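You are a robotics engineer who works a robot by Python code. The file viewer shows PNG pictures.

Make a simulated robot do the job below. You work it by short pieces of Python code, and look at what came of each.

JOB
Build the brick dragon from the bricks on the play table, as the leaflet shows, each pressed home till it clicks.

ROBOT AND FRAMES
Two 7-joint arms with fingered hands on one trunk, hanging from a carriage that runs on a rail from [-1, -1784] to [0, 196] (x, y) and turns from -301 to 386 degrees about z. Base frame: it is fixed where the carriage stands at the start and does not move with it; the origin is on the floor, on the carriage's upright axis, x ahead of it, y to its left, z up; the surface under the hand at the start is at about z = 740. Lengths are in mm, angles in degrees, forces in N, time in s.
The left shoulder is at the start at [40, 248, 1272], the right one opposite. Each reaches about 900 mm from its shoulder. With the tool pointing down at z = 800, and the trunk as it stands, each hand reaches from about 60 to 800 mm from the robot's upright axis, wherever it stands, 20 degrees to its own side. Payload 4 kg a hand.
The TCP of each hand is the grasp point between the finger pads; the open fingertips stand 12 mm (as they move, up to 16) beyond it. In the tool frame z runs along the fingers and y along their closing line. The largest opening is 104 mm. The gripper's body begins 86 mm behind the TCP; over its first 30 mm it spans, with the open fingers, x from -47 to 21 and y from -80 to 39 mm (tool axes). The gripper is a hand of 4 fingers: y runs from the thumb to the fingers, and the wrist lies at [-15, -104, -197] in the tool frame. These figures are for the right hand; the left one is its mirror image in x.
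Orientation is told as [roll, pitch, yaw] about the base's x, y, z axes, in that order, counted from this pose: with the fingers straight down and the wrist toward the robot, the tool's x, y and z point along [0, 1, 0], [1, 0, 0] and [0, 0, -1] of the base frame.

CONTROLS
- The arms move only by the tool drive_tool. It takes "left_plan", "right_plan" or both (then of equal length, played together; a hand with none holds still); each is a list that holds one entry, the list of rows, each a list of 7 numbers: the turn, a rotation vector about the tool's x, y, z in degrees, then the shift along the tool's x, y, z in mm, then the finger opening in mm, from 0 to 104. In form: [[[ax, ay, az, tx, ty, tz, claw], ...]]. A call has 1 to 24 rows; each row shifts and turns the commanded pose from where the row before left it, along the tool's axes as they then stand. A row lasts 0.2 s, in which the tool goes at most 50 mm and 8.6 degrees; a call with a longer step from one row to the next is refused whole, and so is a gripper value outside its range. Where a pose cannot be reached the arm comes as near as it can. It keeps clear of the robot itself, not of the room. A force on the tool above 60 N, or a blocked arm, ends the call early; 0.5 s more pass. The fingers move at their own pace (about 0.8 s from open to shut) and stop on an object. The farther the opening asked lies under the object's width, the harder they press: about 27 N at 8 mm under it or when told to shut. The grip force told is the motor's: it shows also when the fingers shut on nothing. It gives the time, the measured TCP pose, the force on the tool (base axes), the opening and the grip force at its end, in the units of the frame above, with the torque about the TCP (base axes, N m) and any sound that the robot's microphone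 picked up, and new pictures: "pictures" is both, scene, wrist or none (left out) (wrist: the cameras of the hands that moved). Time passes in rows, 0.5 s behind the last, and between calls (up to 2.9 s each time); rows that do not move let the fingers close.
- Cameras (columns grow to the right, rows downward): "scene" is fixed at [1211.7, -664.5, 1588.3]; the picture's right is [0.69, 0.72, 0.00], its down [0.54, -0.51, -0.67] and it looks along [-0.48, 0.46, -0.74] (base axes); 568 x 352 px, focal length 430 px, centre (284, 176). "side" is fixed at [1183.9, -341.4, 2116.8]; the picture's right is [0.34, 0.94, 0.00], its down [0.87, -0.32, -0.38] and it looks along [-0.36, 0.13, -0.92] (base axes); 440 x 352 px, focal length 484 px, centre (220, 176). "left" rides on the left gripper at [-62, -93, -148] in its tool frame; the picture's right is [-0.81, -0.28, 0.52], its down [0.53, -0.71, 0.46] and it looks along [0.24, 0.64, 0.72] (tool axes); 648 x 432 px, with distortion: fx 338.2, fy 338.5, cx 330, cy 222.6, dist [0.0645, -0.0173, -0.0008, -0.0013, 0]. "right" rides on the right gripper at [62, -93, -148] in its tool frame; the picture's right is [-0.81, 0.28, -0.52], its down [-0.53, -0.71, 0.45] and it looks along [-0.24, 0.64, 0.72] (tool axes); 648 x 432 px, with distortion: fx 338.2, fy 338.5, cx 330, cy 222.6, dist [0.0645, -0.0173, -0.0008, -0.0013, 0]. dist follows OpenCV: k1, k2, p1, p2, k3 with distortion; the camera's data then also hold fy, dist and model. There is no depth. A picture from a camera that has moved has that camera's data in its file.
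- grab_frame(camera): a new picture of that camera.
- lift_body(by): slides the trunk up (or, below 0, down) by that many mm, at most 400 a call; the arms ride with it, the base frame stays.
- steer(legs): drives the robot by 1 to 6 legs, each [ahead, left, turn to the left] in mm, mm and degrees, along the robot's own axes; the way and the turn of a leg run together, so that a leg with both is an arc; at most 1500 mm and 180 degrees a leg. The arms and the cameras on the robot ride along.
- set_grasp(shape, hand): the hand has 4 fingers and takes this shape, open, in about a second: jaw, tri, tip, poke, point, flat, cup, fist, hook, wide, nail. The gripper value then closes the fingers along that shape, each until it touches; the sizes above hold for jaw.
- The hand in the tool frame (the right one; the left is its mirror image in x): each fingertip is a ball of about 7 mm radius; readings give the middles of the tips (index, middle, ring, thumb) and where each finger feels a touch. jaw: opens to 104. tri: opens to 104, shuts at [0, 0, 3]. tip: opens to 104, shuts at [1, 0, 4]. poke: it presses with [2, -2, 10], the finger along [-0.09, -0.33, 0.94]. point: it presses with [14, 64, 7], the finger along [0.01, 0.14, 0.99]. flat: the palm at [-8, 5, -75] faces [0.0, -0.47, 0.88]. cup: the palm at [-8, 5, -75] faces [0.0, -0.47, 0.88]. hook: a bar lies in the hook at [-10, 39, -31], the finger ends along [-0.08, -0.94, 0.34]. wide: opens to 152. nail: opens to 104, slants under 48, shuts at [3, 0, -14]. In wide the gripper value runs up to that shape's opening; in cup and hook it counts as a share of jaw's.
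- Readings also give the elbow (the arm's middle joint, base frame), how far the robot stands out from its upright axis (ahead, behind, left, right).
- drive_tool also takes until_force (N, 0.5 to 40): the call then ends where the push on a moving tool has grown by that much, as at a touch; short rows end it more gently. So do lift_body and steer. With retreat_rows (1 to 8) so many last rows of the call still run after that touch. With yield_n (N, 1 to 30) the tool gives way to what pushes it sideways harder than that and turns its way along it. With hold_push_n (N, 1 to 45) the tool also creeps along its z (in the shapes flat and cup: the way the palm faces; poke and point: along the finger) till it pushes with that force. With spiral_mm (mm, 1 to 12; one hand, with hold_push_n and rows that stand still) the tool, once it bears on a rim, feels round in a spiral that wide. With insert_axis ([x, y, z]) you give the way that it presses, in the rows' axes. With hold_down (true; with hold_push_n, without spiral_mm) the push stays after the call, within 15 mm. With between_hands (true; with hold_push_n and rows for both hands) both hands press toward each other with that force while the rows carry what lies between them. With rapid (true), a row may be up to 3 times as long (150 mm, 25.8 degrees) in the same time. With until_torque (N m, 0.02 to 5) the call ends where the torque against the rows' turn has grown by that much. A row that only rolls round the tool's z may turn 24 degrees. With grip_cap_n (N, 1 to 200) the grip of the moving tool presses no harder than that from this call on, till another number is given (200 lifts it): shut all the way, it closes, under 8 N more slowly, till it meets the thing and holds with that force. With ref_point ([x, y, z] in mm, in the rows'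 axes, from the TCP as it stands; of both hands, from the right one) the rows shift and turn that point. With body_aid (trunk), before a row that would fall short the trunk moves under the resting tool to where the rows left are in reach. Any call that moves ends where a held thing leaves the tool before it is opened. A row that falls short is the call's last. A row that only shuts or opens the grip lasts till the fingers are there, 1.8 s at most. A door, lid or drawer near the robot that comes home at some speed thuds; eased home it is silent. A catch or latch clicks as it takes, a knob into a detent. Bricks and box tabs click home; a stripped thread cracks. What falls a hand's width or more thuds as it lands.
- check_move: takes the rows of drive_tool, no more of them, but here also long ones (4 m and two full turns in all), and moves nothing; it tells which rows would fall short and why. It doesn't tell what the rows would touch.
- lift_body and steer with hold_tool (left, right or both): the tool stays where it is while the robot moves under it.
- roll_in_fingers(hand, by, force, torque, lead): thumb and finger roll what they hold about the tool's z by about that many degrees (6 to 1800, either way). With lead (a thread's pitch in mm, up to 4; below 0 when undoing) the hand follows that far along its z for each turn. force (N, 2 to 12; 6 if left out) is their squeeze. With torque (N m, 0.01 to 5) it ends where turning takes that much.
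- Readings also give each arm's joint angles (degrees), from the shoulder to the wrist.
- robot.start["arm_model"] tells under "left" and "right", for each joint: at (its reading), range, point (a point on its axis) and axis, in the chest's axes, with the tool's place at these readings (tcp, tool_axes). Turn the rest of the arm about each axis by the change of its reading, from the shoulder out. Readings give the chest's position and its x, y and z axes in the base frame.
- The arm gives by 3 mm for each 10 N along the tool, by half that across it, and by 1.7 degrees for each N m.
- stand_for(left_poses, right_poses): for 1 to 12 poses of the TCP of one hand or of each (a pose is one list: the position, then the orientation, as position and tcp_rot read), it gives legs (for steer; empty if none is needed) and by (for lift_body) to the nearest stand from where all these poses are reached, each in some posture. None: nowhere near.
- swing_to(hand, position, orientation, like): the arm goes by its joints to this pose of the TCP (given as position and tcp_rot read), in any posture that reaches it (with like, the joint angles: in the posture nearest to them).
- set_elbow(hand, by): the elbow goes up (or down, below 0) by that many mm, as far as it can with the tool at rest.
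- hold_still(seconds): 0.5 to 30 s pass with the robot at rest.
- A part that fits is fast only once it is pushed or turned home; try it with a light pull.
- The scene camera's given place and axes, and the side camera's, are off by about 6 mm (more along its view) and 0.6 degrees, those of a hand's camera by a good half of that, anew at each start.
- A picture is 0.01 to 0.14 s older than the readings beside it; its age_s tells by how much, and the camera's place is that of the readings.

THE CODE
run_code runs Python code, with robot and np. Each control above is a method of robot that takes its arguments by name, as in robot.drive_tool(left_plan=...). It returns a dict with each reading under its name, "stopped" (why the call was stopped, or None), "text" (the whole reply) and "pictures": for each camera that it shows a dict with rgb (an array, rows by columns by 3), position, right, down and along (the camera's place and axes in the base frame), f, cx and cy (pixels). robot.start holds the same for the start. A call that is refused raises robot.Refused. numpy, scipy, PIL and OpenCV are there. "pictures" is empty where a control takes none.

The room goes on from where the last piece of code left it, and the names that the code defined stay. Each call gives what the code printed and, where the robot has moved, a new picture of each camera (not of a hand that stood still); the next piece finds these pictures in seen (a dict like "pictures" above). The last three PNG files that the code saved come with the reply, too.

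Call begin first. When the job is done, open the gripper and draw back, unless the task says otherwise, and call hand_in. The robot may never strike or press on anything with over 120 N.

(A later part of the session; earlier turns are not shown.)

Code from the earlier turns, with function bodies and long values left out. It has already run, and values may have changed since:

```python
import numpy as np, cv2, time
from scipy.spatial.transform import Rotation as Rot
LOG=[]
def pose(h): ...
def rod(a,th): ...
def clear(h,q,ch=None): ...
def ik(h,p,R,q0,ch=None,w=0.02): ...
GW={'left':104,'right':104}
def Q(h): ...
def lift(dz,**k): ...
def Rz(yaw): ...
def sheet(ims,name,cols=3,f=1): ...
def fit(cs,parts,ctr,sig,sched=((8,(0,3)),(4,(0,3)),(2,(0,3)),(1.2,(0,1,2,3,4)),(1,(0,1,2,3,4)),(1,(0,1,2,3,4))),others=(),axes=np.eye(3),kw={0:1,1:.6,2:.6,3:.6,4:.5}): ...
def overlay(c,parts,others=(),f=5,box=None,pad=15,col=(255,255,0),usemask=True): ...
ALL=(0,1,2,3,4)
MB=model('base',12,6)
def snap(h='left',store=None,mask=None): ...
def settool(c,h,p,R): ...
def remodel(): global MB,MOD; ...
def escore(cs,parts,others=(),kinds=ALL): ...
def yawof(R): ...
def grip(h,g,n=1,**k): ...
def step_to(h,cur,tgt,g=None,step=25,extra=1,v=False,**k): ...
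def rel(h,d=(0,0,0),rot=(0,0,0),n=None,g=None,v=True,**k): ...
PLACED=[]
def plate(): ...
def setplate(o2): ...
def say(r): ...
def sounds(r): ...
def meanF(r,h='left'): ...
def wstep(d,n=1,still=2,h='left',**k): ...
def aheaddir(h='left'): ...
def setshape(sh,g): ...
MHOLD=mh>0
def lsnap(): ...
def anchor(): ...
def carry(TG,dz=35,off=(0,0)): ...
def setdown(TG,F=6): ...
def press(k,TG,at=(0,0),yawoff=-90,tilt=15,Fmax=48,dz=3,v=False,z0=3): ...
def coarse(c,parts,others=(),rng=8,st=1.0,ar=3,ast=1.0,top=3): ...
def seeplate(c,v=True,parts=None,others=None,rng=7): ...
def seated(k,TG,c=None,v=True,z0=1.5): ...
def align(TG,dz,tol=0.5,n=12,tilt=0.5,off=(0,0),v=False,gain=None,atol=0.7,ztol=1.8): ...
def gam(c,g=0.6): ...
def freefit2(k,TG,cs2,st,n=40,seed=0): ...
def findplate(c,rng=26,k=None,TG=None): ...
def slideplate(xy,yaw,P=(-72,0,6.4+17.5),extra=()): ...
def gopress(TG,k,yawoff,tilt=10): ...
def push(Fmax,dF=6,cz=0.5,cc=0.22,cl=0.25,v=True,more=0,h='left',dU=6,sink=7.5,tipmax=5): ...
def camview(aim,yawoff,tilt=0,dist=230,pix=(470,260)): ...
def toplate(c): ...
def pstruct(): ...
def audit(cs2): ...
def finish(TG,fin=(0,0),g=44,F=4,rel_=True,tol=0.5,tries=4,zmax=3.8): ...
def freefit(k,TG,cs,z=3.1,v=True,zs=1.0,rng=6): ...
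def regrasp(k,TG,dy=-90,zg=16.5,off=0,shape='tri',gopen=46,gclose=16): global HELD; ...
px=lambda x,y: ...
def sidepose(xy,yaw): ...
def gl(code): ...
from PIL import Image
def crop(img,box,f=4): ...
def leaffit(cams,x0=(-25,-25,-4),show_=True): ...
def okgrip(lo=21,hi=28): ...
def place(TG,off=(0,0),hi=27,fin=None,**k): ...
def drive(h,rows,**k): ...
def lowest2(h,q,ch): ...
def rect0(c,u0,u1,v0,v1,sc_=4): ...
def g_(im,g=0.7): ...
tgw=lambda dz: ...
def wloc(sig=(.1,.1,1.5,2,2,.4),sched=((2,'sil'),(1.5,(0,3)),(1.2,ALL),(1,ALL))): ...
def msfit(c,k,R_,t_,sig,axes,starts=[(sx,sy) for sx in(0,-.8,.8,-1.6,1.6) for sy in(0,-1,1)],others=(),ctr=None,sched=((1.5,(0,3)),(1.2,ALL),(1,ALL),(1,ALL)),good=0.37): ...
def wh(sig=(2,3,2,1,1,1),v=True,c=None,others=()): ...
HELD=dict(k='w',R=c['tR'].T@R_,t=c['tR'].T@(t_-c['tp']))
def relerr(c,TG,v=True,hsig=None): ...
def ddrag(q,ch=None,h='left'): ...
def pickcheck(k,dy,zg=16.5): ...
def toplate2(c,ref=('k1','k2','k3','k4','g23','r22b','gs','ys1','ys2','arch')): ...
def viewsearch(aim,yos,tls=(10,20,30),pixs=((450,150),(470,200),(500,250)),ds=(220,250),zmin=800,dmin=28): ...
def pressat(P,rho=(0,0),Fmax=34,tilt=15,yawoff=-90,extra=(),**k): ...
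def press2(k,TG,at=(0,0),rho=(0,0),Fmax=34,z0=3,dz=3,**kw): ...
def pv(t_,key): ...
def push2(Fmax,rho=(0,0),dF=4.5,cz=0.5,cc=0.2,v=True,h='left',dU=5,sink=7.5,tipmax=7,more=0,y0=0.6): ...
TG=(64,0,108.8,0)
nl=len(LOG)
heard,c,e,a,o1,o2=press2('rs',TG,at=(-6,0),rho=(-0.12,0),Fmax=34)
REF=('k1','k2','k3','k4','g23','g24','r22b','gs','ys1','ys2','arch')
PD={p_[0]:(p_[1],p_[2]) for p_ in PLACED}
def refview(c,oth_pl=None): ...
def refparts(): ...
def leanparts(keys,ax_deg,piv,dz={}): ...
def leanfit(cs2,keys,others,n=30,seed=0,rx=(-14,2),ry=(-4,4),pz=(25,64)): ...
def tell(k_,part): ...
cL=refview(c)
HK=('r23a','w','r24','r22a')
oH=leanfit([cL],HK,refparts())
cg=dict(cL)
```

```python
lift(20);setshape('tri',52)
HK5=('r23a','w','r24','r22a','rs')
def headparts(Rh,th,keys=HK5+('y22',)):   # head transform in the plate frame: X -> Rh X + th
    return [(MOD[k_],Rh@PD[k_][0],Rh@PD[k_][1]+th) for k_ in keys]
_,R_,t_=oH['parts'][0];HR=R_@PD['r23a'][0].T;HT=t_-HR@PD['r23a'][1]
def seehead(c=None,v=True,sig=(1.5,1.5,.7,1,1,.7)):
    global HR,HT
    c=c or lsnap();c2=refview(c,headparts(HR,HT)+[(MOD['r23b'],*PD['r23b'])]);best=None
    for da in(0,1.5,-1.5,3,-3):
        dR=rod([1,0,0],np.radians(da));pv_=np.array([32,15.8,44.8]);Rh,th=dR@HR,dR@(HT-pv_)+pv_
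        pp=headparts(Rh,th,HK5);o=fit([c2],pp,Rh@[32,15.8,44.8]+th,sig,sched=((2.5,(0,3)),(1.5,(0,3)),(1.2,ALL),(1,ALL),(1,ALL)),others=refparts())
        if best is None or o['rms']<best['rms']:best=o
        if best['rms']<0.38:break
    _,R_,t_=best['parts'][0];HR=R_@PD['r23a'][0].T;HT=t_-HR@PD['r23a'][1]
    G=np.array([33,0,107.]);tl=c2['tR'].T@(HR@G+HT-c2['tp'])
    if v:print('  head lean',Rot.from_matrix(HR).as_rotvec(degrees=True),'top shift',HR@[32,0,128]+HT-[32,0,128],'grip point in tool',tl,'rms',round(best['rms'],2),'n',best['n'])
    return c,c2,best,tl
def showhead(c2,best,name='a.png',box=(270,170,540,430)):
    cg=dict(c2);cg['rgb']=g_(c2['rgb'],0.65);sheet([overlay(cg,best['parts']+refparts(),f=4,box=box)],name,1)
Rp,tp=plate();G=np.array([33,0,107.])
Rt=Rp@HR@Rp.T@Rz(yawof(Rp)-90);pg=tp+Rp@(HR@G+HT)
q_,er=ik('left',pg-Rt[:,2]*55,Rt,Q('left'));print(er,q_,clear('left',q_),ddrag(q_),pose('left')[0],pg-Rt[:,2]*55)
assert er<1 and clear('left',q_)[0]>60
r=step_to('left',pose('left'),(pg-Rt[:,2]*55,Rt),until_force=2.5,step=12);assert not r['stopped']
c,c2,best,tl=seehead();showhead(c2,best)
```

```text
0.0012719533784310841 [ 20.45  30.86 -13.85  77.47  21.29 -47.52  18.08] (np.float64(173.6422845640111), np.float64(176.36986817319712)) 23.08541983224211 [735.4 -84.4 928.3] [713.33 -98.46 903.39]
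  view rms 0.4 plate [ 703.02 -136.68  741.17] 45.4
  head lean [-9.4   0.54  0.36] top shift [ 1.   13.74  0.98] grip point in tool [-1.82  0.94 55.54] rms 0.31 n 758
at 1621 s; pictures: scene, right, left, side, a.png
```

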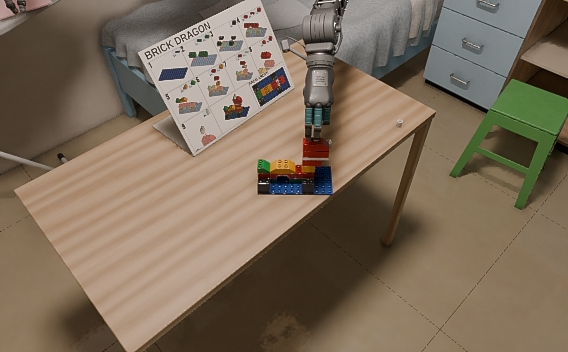

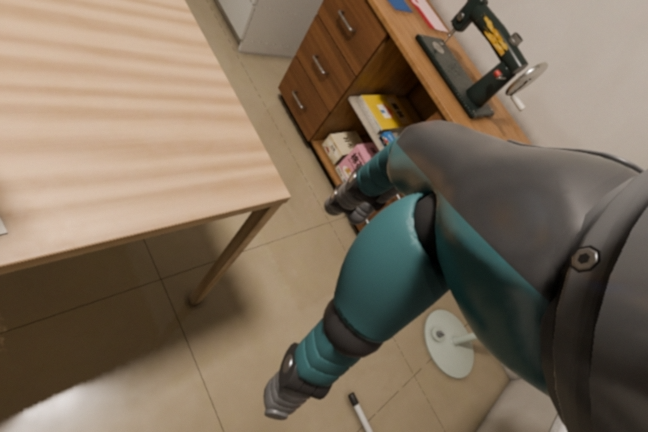

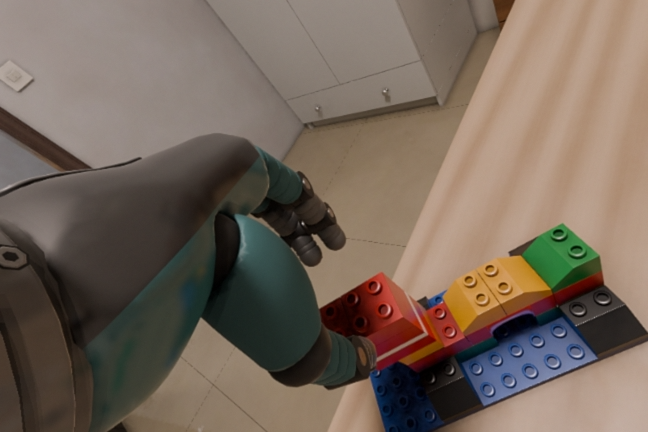

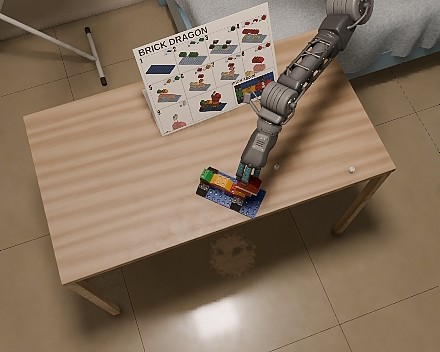

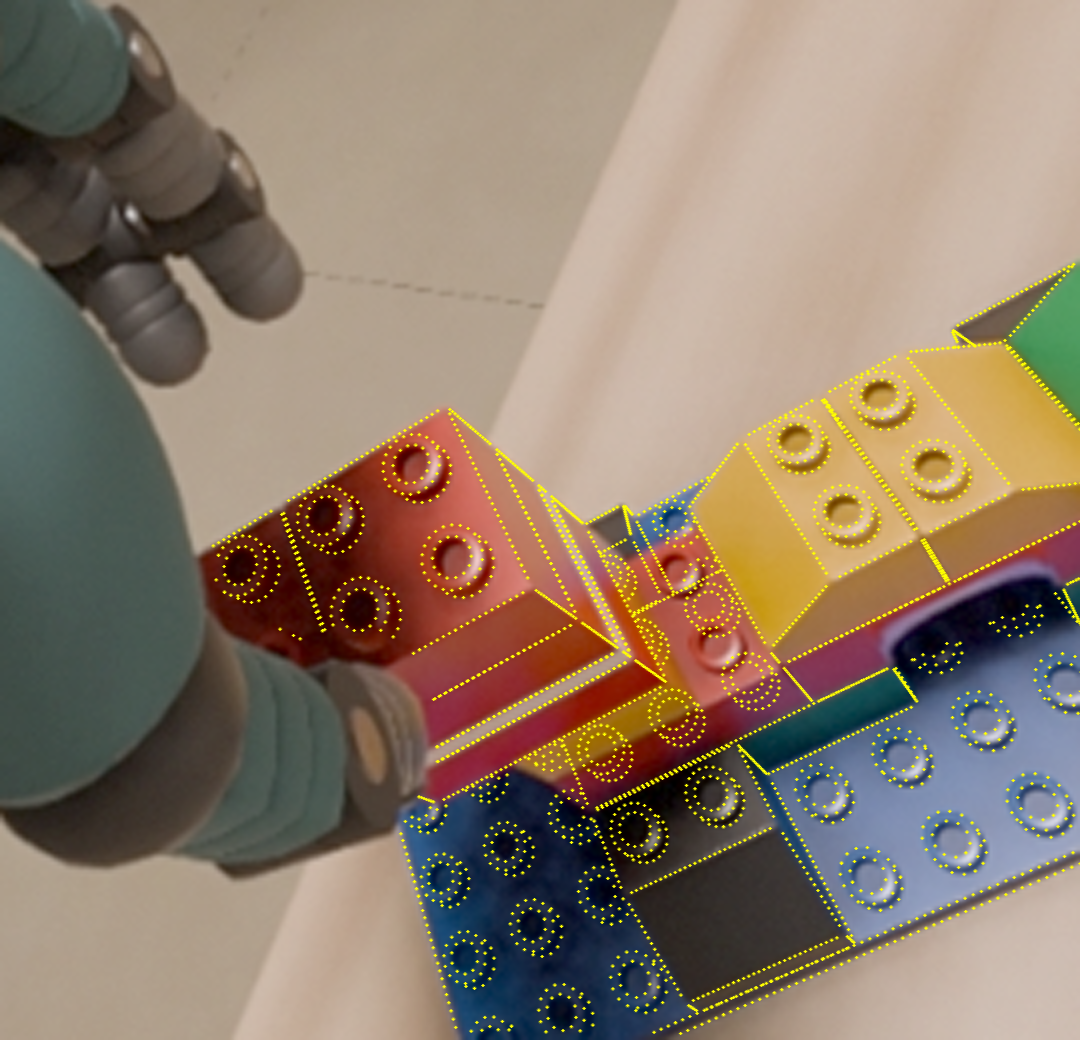

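```python
r=rel('left',(tl[0],tl[1],tl[2]-22),n=3,until_force=2,v=False);assert not r['stopped']
c,c2,best,tl=seehead()
r=rel('left',(tl[0]*.7,tl[1]*.7,tl[2]),n=3,until_force=2,v=False);say(r);assert not r['stopped']
c,c2,best,tl=seehead()
for i in range(2):
    if abs(tl[1])<0.6 and abs(tl[0])<1.5:break
    rel('left',(tl[0]*.6,tl[1]*.7,0),v=False);c,c2,best,tl=seehead()
showhead(c2,best)
```

```text
view rms 0.41 plate [ 701.52 -137.03  740.98] 45.3
  head lean [-9.44  0.49  0.39] top shift [ 1.01 13.8   0.99] grip point in tool [ 0.3  -0.68 21.88] rms 0.29 n 586
  [1624.4] z=849.3 F=[0.8, 0.4, -0.9] M=[-0.02, 0.02, -0.01] w=51.0 gf=0.1 touch=None []
  view rms 0.41 plate [ 702.09 -137.14  740.53] 45.3
  head lean [-9.41  0.53  0.41] top shift [ 1.03 13.73  1.04] grip point in tool [0.21 0.43 0.71] rms 0.27 n 438
at 1624 s; pictures: scene, left, side, a.png
```

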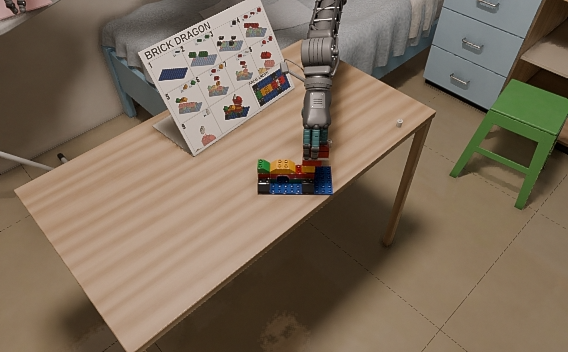

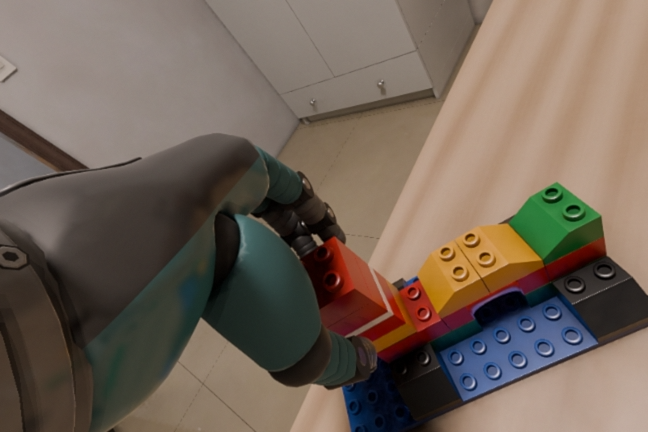

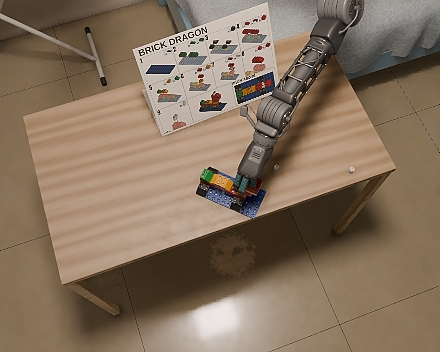

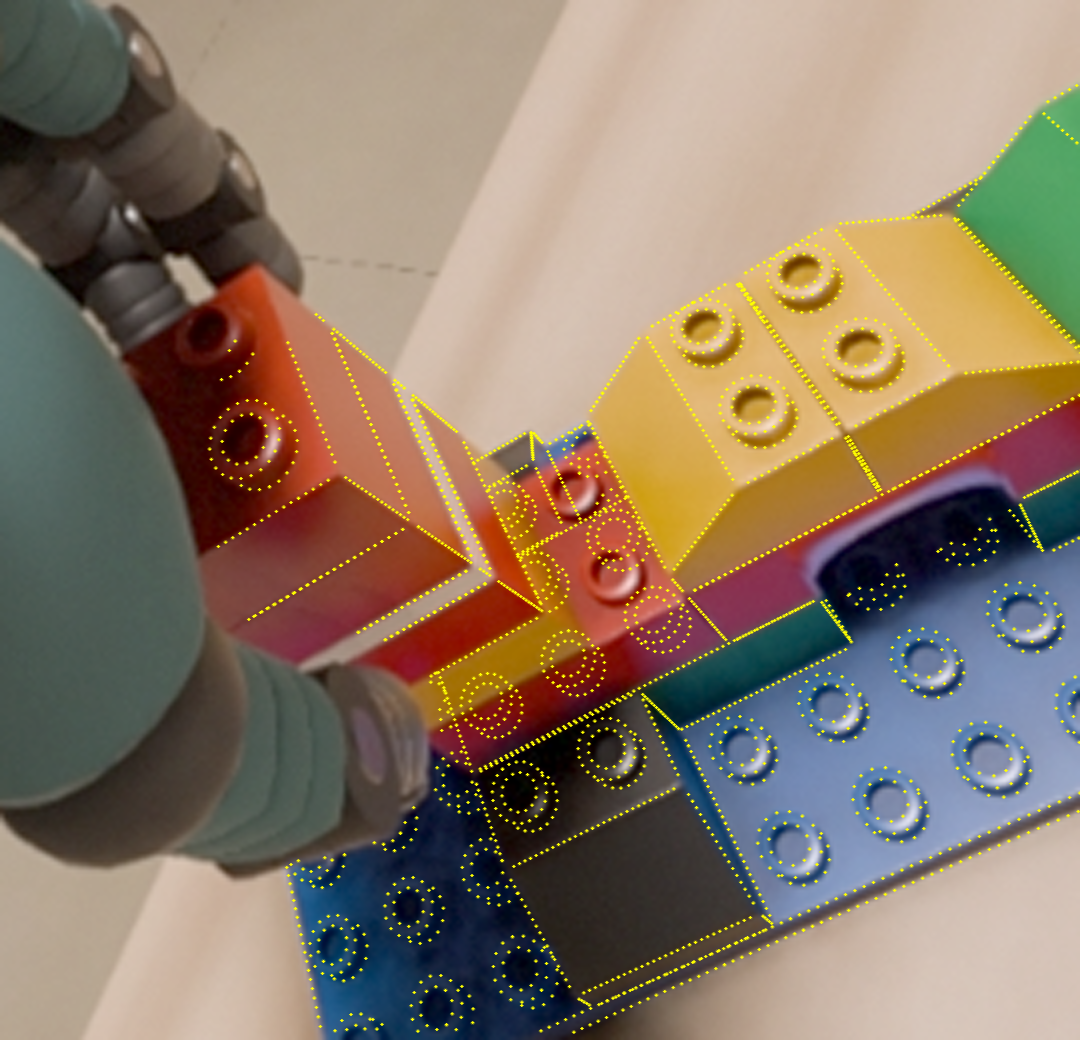

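```python
for g_w in(37,29,16):
    r=grip('left',g_w,2);say(r)
c=snap('left',mask=MHOLD);c,c2,best,tl=seehead(c);showhead(c2,best)
```

```text
[1625.7] z=849.4 F=[0.1, -0.1, 0.5] M=[0.01, 0.0, -0.01] w=36.2 gf=0.1 touch=None []
  [1627.0] z=849.5 F=[1.0, 0.1, 0.2] M=[0.01, 0.0, -0.03] w=29.6 gf=1.9 touch=[[-8.8, 15.3, 4.0], [9.5, 16.1, 4.2], None, [-0.7, -16.2, 3.5]] []
  [1627.8] z=849.2 F=[0.3, 0.3, 0.7] M=[0.04, 0.01, 0.05] w=25.0 gf=27.3 touch=[[-9.2, 15.5, 4.1], [8.2, 15.8, 4.3], None, [-0.4, -15.6, 1.9]] []
  view rms 0.41 plate [ 702.01 -137.06  740.56] 45.3
  head lean [-9.39  0.49  0.36] top shift [ 0.99 13.68  1.02] grip point in tool [0.08 0.82 0.68] rms 0.27 n 412
at 1628 s; pictures: scene, left, side, a.png
```

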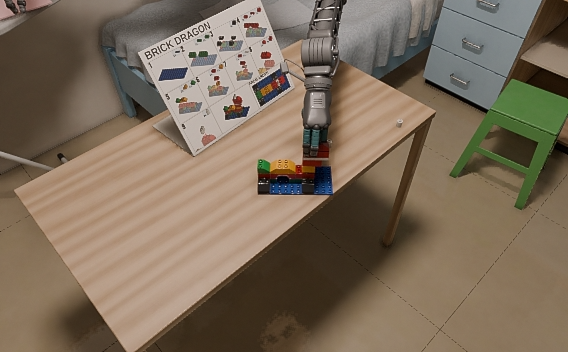

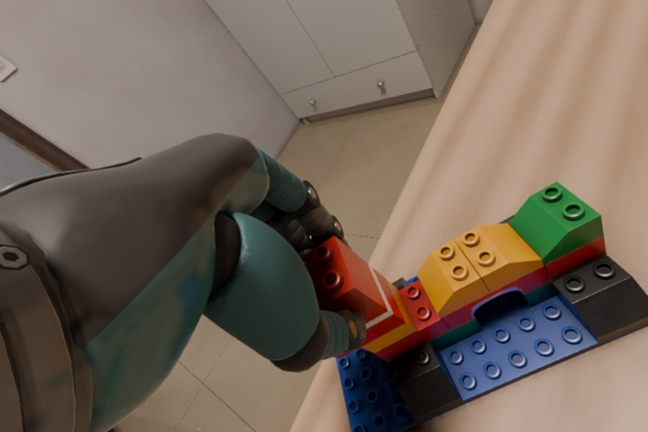

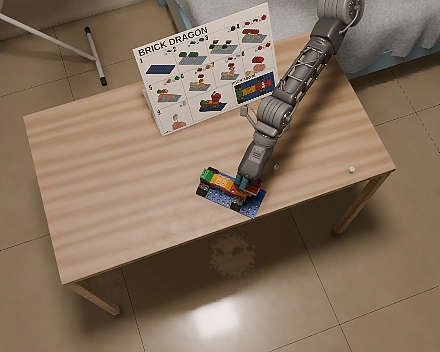

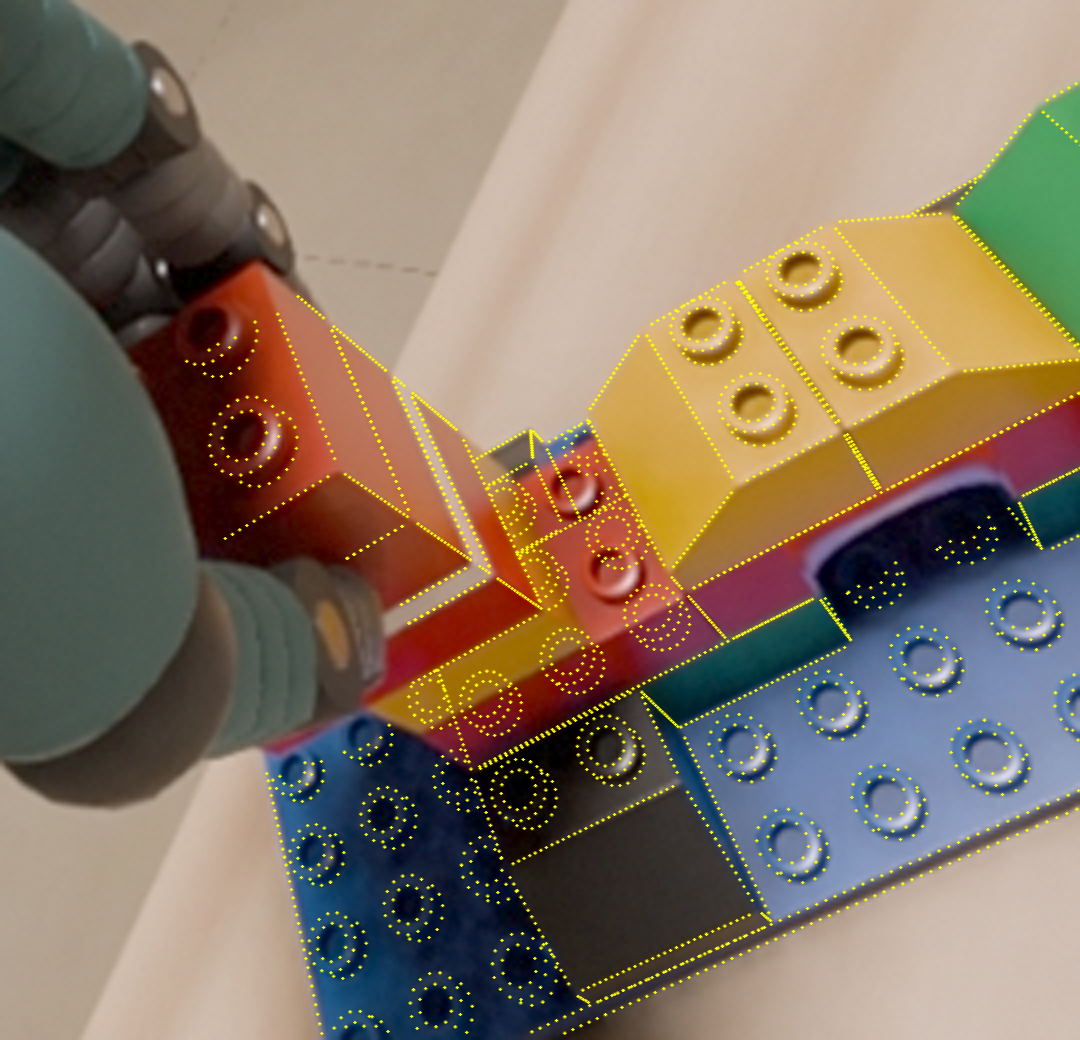

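```python
def gstep(th,Fs,rho=(0,0),cz=0.4,cc=0.2,cl=0.2,dmax=5,look=True):
    global FG
    Rp,tp=plate();p_,R_=pose('left');u,_=aheaddir('left');dR=rod(Rp[:,0],np.radians(th));pv_=tp+Rp@[32,15.8,44.8]
    dF=np.clip(Fs-FG[2],-dmax,dmax);d=dR@(p_-pv_)+pv_-p_+[0,0,-cz*dF]-u*cc*dF*(1 if FG[2]>3 else .4)
    err=FG[:2]+(Rp@[rho[0],rho[1],0])[:2]*max(FG[2],0);d[:2]+=np.clip(cl*err,-1,1)*(FG[2]>1.5)
    rv=R_.T@Rp[:,0]*th;g=float(GW['left'])
    r=drive('left',[[*map(float,rv),*map(float,R_.T@d),g]]+[[0,0,0,0,0,0,g]]*2);FG=meanF(r);sn=sounds(r);HEARD.extend(sn)
    print(f'  turn {th:4.1f} on work',(Rp.T@-FG*[1,1,-1]).round(1),'M',(Rp.T@np.array(r['left_moment'])).round(2),'w',r['left_gripper_width'],'gf',r['left_gripper_force'],sn,r['stopped'] or '')
    if look:return seehead(snap('left',mask=MHOLD))
HEARD=[];FG=meanF(wstep((0,0,0)))
for i in range(4):
    gstep(0,8,look=False,dmax=4)
    if FG[2]>6.5:break
c,c2,best,tl=seehead(snap('left',mask=MHOLD))
for i in range(3):
    c,c2,best,tl=gstep(1.5,9,rho=(0,-0.1))
showhead(c2,best)
```

```text
turn  0.0 on work [-0.2 -1.7  3.2] M [0.07 0.01 0.05] w 24.6 gf 27.0 [] 
  turn  0.0 on work [-1.  -0.7  5.5] M [ 0.02 -0.01  0.02] w 24.6 gf 27.4 [] 
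  turn  0.0 on work [-0.1 -0.7  6.8] M [ 0.02 -0.04 -0.02] w 24.5 gf 26.9 [] 
  view rms 0.41 plate [ 703.07 -137.58  741.14] 45.3
  head lean [-9.45  0.43  0.27] top shift [ 0.98 13.74  0.95] grip point in tool [-0.05  0.95  0.28] rms 0.28 n 403
  turn  1.5 on work [ 0.3 -1.3  7.9] M [-0.05  0.04 -0.01] w 24.5 gf 27.0 [] 
  view rms 0.41 plate [ 702.08 -136.95  740.48] 45.2
  head lean [-8.56  0.48  0.33] top shift [ 1.08 12.42  0.85] grip point in tool [-0.17  0.93  0.25] rms 0.28 n 415
  turn  1.5 on work [-0.6 -0.8  8.5] M [-0.02 -0.01 -0.04] w 24.5 gf 27.2 [] 
  view rms 0.41 plate [ 703.07 -137.4   740.68] 45.2
  head lean [-6.99  0.35  0.29] top shift [0.98 9.91 0.75] grip point in tool [-0.15  0.91  0.21] rms 0.28 n 423
  turn  1.5 on work [ 0.  -0.6  8.3] M [-0.04  0.    0.04] w 24.5 gf 27.1 [] 
  view rms 0.41 plate [ 703.13 -137.77  741.2 ] 45.2
  head lean [-5.6   0.63  0.31] top shift [1.41 7.84 0.52] grip point in tool [-0.16  0.95  0.29] rms 0.28 n 421
at 1633 s; pictures: scene, left, side, a.png
```

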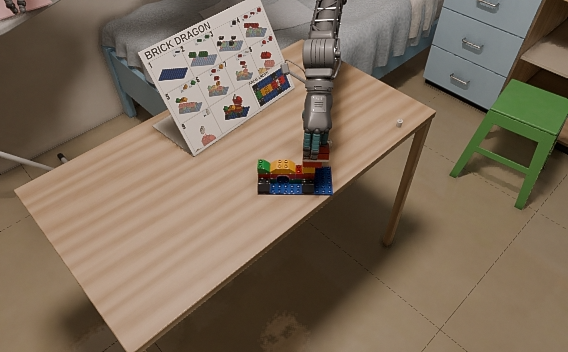

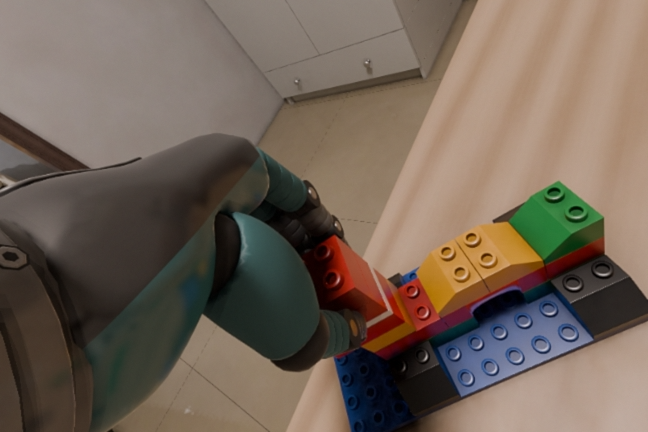

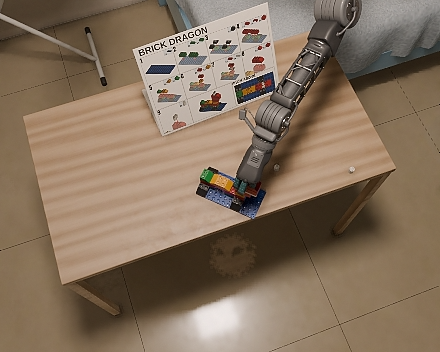

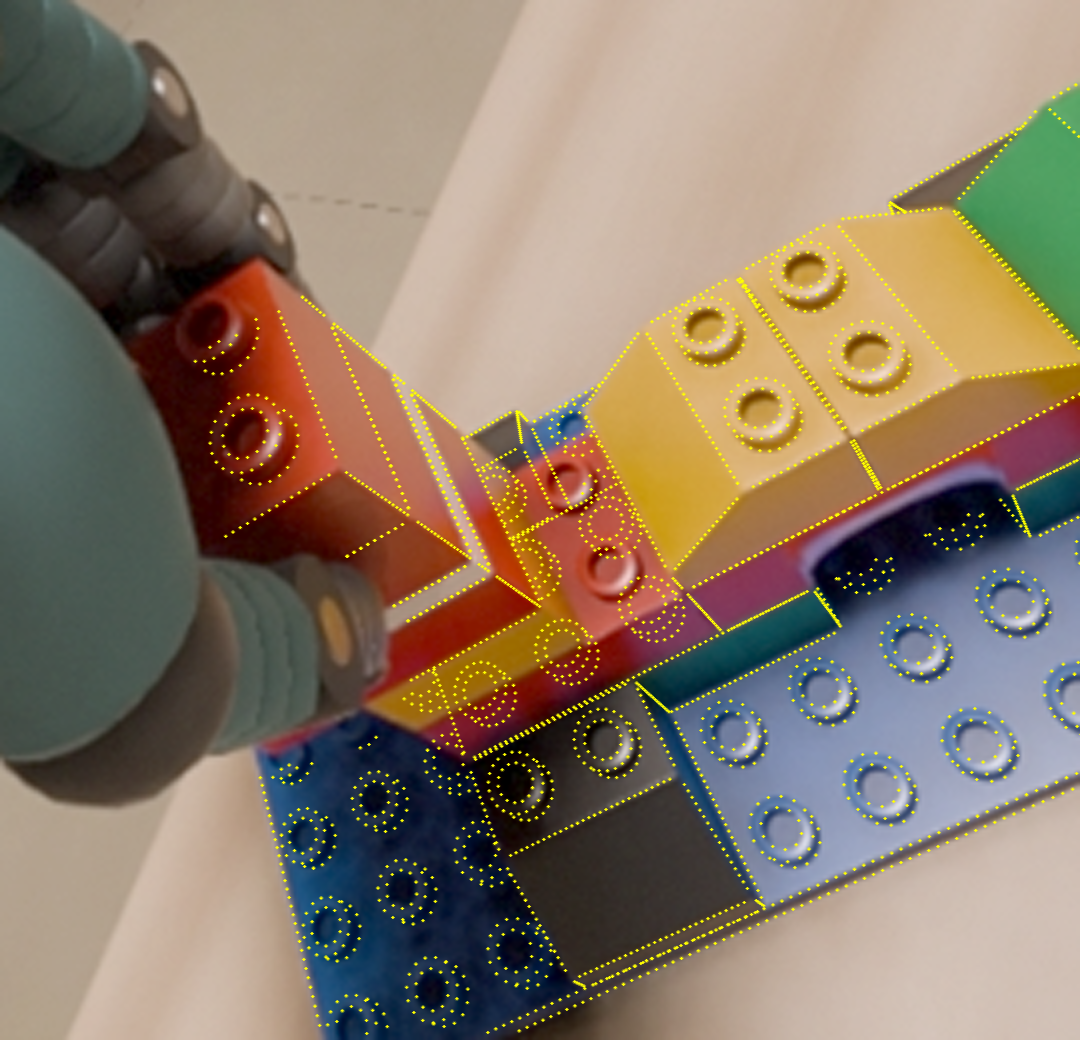

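```python
for i in range(8):
    lean=Rot.from_matrix(HR).as_rotvec(degrees=True)[0]
    if lean>-0.35:break
    c,c2,best,tl=gstep(min(1.5,-lean*0.9+0.1),11,rho=(0,-0.08))
    if any('pop' in x for x in HEARD):break
print(HEARD);showhead(c2,best)
```

```text
turn  1.5 on work [-0.8 -0.7  9.3] M [ 0.02 -0.02 -0.04] w 24.5 gf 26.5 [] 
  view rms 0.4 plate [ 702.77 -137.65  741.08] 45.2
  head lean [-3.93  0.16  0.3 ] top shift [0.75 5.52 0.25] grip point in tool [-0.2   0.9   0.08] rms 0.28 n 421
  turn  1.5 on work [-0.4 -0.4 10.2] M [ 0.07 -0.01 -0.07] w 24.5 gf 27.1 ['heard: click'] 
  view rms 0.4 plate [ 702.69 -138.2   740.71] 45.2
  head lean [-2.05  0.25  0.33] top shift [ 0.9   2.83 -0.09] grip point in tool [-0.18  0.92 -0.04] rms 0.26 n 410
  turn  1.5 on work [-0.1 -0.5 10.8] M [ 0.01  0.03 -0.02] w 24.5 gf 26.6 [] 
  view rms 0.4 plate [ 702.89 -136.73  741.36] 45.2
  head lean [-0.77  0.41  0.29] top shift [ 1.16  0.75 -0.29] grip point in tool [-0.19  0.89 -0.1 ] rms 0.27 n 416
  turn  0.8 on work [-0.5 -1.4 12.4] M [ 0.    0.   -0.04] w 24.6 gf 27.1 ['heard: click'] 
  view rms 0.4 plate [ 703.47 -137.46  740.84] 45.2
  head lean [-0.49  0.46  0.25] top shift [ 1.28  0.21 -0.47] grip point in tool [-0.17  0.85 -0.1 ] rms 0.27 n 417
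  turn  0.5 on work [ 1.1 -1.9 12.6] M [-0.04  0.01 -0.13] w 24.5 gf 27.1 [] 
  view rms 0.41 plate [ 703.19 -137.48  740.9 ] 45.2
  head lean [-0.25  0.43  0.31] top shift [ 1.19 -0.2  -0.61] grip point in tool [ 0.04  0.62 -0.07] rms 0.25 n 418
['heard: click', 'heard: click']
at 1636 s; pictures: scene, left, side, a.png
```

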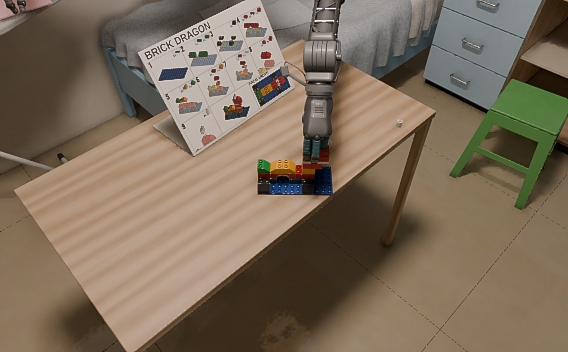

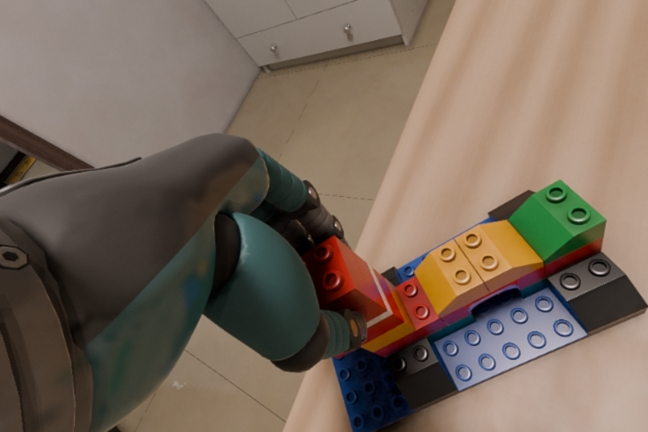

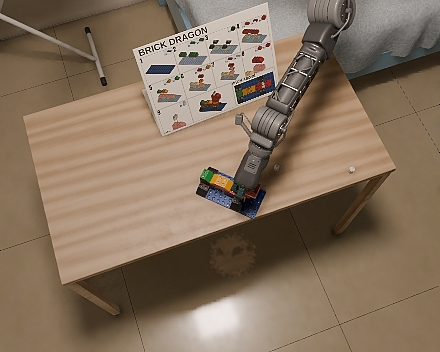

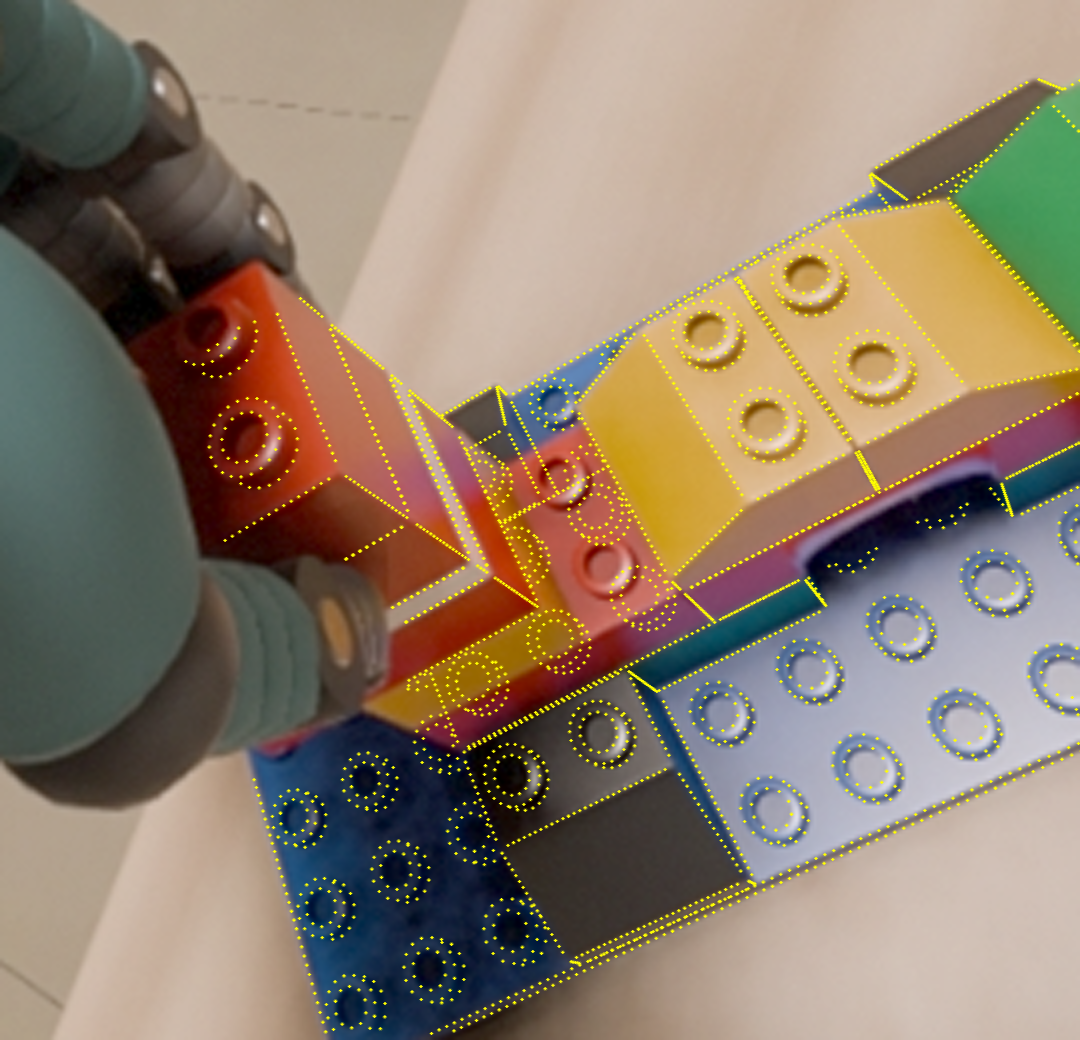

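```python
for Fs in(16,18,18):gstep(0,Fs,rho=(-0.05,0),look=False,dmax=4)
c,c2,best,tl=seehead(snap('left',mask=MHOLD))
for i in range(8):
    gstep(0,0.5,look=False,dmax=4)
    if FG[2]<2:break
r=grip('left',29,1);say(r);r=grip('left',50,1);say(r)
r=lift(48);say(r)
c,c2,best,tl=seehead();showhead(c2,best);print(HEARD)
```

```text
turn  0.0 on work [ 1.2 -2.2 13.8] M [-0.04 -0.01 -0.13] w 24.5 gf 27.2 [] 
  turn  0.0 on work [-0.6 -1.1 14.2] M [-0.07  0.01 -0.11] w 24.5 gf 27.3 [] 
  turn  0.0 on work [-1.1 -0.1 15.6] M [-0.05  0.01 -0.08] w 24.6 gf 27.1 [] 
  view rms 0.41 plate [ 702.86 -138.06  741.21] 45.2
  head lean [-0.23  0.29  0.3 ] top shift [ 0.9  -0.25 -0.55] grip point in tool [ 0.31  0.79 -0.38] rms 0.25 n 406
  turn  0.0 on work [ 0.   0.3 14. ] M [-0.11 -0.01 -0.08] w 24.9 gf 27.2 [] 
  turn  0.0 on work [ 0.3 -1.  12.9] M [-0.06  0.   -0.08] w 24.9 gf 26.8 [] 
  turn  0.0 on work [-0.1 -0.1  9.8] M [-0.08  0.   -0.09] w 24.9 gf 26.9 [] 
  turn  0.0 on work [-1.4  1.1  6.8] M [-0.07  0.01 -0.1 ] w 24.8 gf 26.6 [] 
  turn  0.0 on work [-0.3 -0.3  6.1] M [-0.08 -0.03 -0.03] w 24.6 gf 27.3 [] 
  turn  0.0 on work [ 0.5 -0.9  4.4] M [-0.08  0.01  0.02] w 24.6 gf 26.7 [] 
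  turn  0.0 on work [ 0.4 -0.4  2.6] M [-0.06 -0.01 -0.03] w 24.6 gf 27.2 [] 
  turn  0.0 on work [ 0.7 -0.8  2.5] M [-0.03  0.01  0.  ] w 24.5 gf 27.1 [] 
  [1645.6] z=847.2 F=[-0.2, -0.3, 0.3] M=[-0.01, -0.04, -0.01] w=29.7 gf=7.7 touch=[[-7.9, 16.1, 4.1], [9.3, 17.0, 3.7], None, [-0.1, -15.2, 2.8]] []
  [1646.8] z=847.3 F=[-0.1, -0.1, 0.6] M=[0.0, -0.03, 0.03] w=49.1 gf=0.1 touch=None []
  [1648.0] z=894.0 F=[0.0, -0.4, -0.6] M=[0.0, 0.02, -0.03] w=49.2 gf=0.0 touch=None []
  view rms 0.44 plate [ 703.3  -137.39  740.65] 45.2
  head lean [-0.16  0.02  0.15] top shift [ 0.38 -0.31 -0.51] grip point in tool [ 1.53  1.9  46.71] rms 0.27 n 647
['heard: click', 'heard: click']
at 1648 s; pictures: scene, right, left, side, a.png
```

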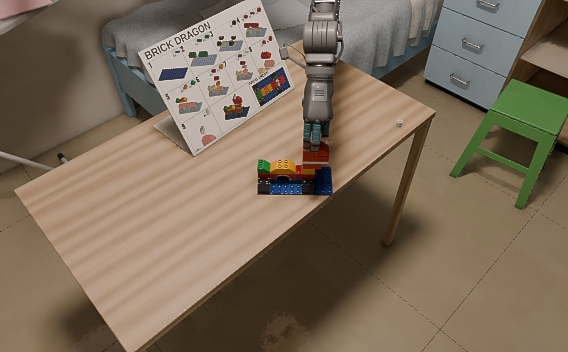

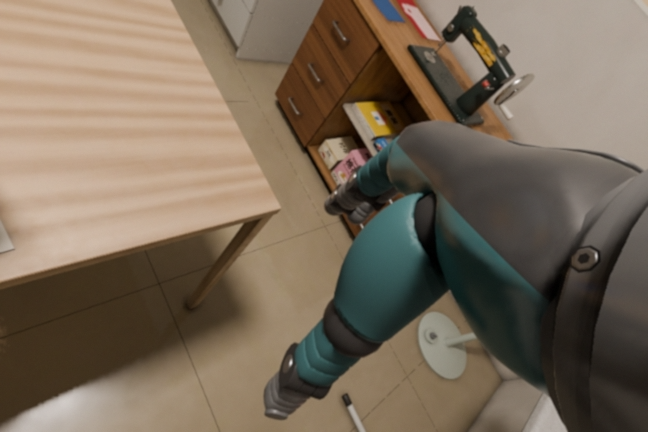

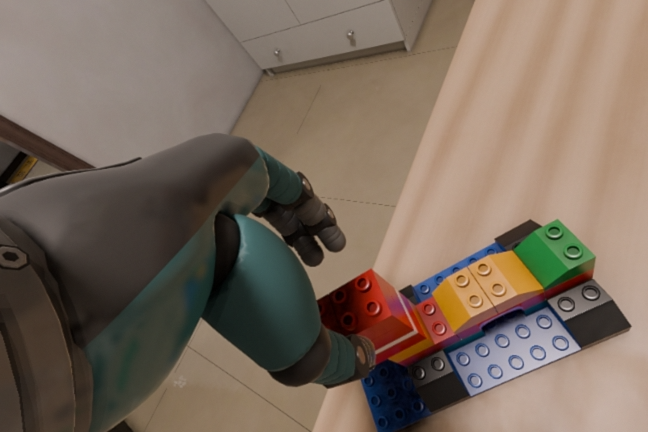

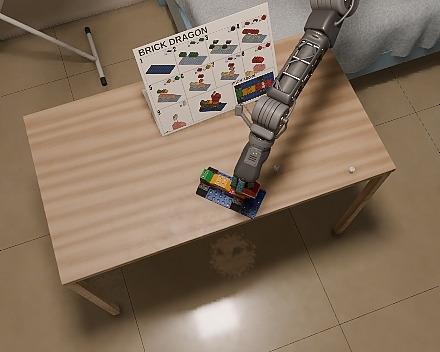

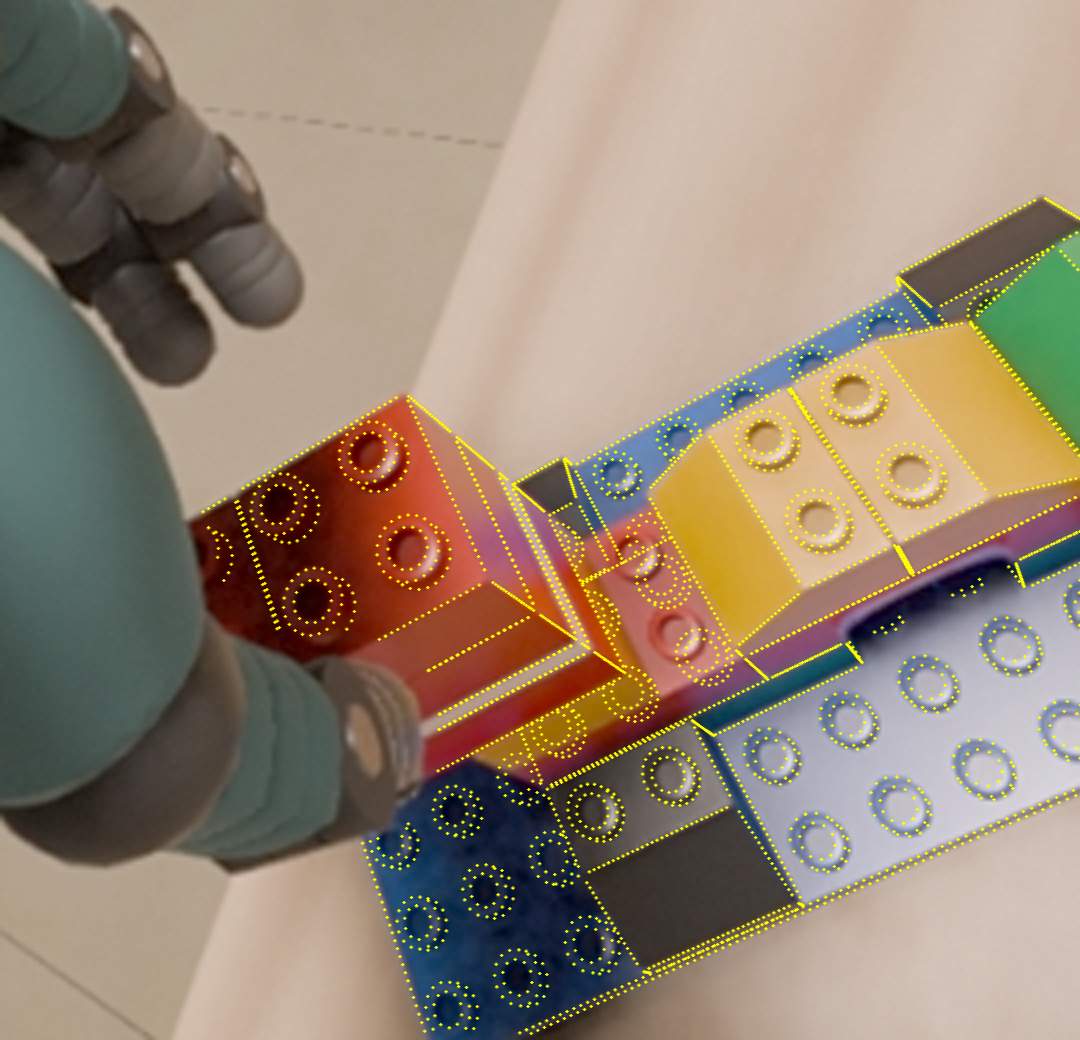

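```python
setshape('tip',50)
Rp,tp=plate();G2=np.array([61,0,121.5]);Rt=Rz(yawof(Rp)-90)
def togrip(c2,G):return c2['tR'].T@(HR@G+HT-c2['tp'])
r=step_to('left',pose('left'),(tp+Rp@(G2+[0,0,30]),Rt),until_force=2,step=12);assert not r['stopped']
c,c2,best,_=seehead();tl=togrip(c2,G2);print(tl)
Image.fromarray(crop(g_(c['rgb'],0.6),(300,240,480,400),6)).save('b.png')
r=rel('left',(tl[0]*.8,tl[1]*.8,tl[2]-10),n=2,until_force=2,v=False);assert not r['stopped']
for i in range(3):
    c,c2,best,_=seehead();tl=togrip(c2,G2);print(tl)
    if np.abs(tl[:2]).max()<0.8 or i==2:break
    rel('left',(tl[0]*.7,tl[1]*.7,0),v=False)
r=lift(-tl[2],until_force=2);assert not r['stopped']
c,c2,best,_=seehead();tl=togrip(c2,G2);print(tl);showhead(c2,best)
```

```text
view rms 0.44 plate [ 702.81 -138.26  740.14] 45.3
  head lean [-0.35  0.09  0.15] top shift [0.33 0.11 0.6 ] grip point in tool [-27.08   0.42  43.65] rms 0.45 n 1055
[ 1.    0.24 29.29]
  view rms 0.44 plate [ 703.32 -137.32  740.38] 45.3
  head lean [-0.37  0.04  0.2 ] top shift [0.18 0.05 0.45] grip point in tool [-28.03   0.7   24.24] rms 0.46 n 1059
[0.04 0.48 9.88]
  view rms 0.41 plate [ 703.62 -137.9   741.45] 45.2
  head lean [-0.25  0.09  0.21] top shift [ 0.33 -0.17  0.03] grip point in tool [-28.06   1.11  15.33] rms 0.45 n 1042
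[0.01 0.94 0.96]
at 1654 s; pictures: scene, right, left, side, b.png, a.png
```

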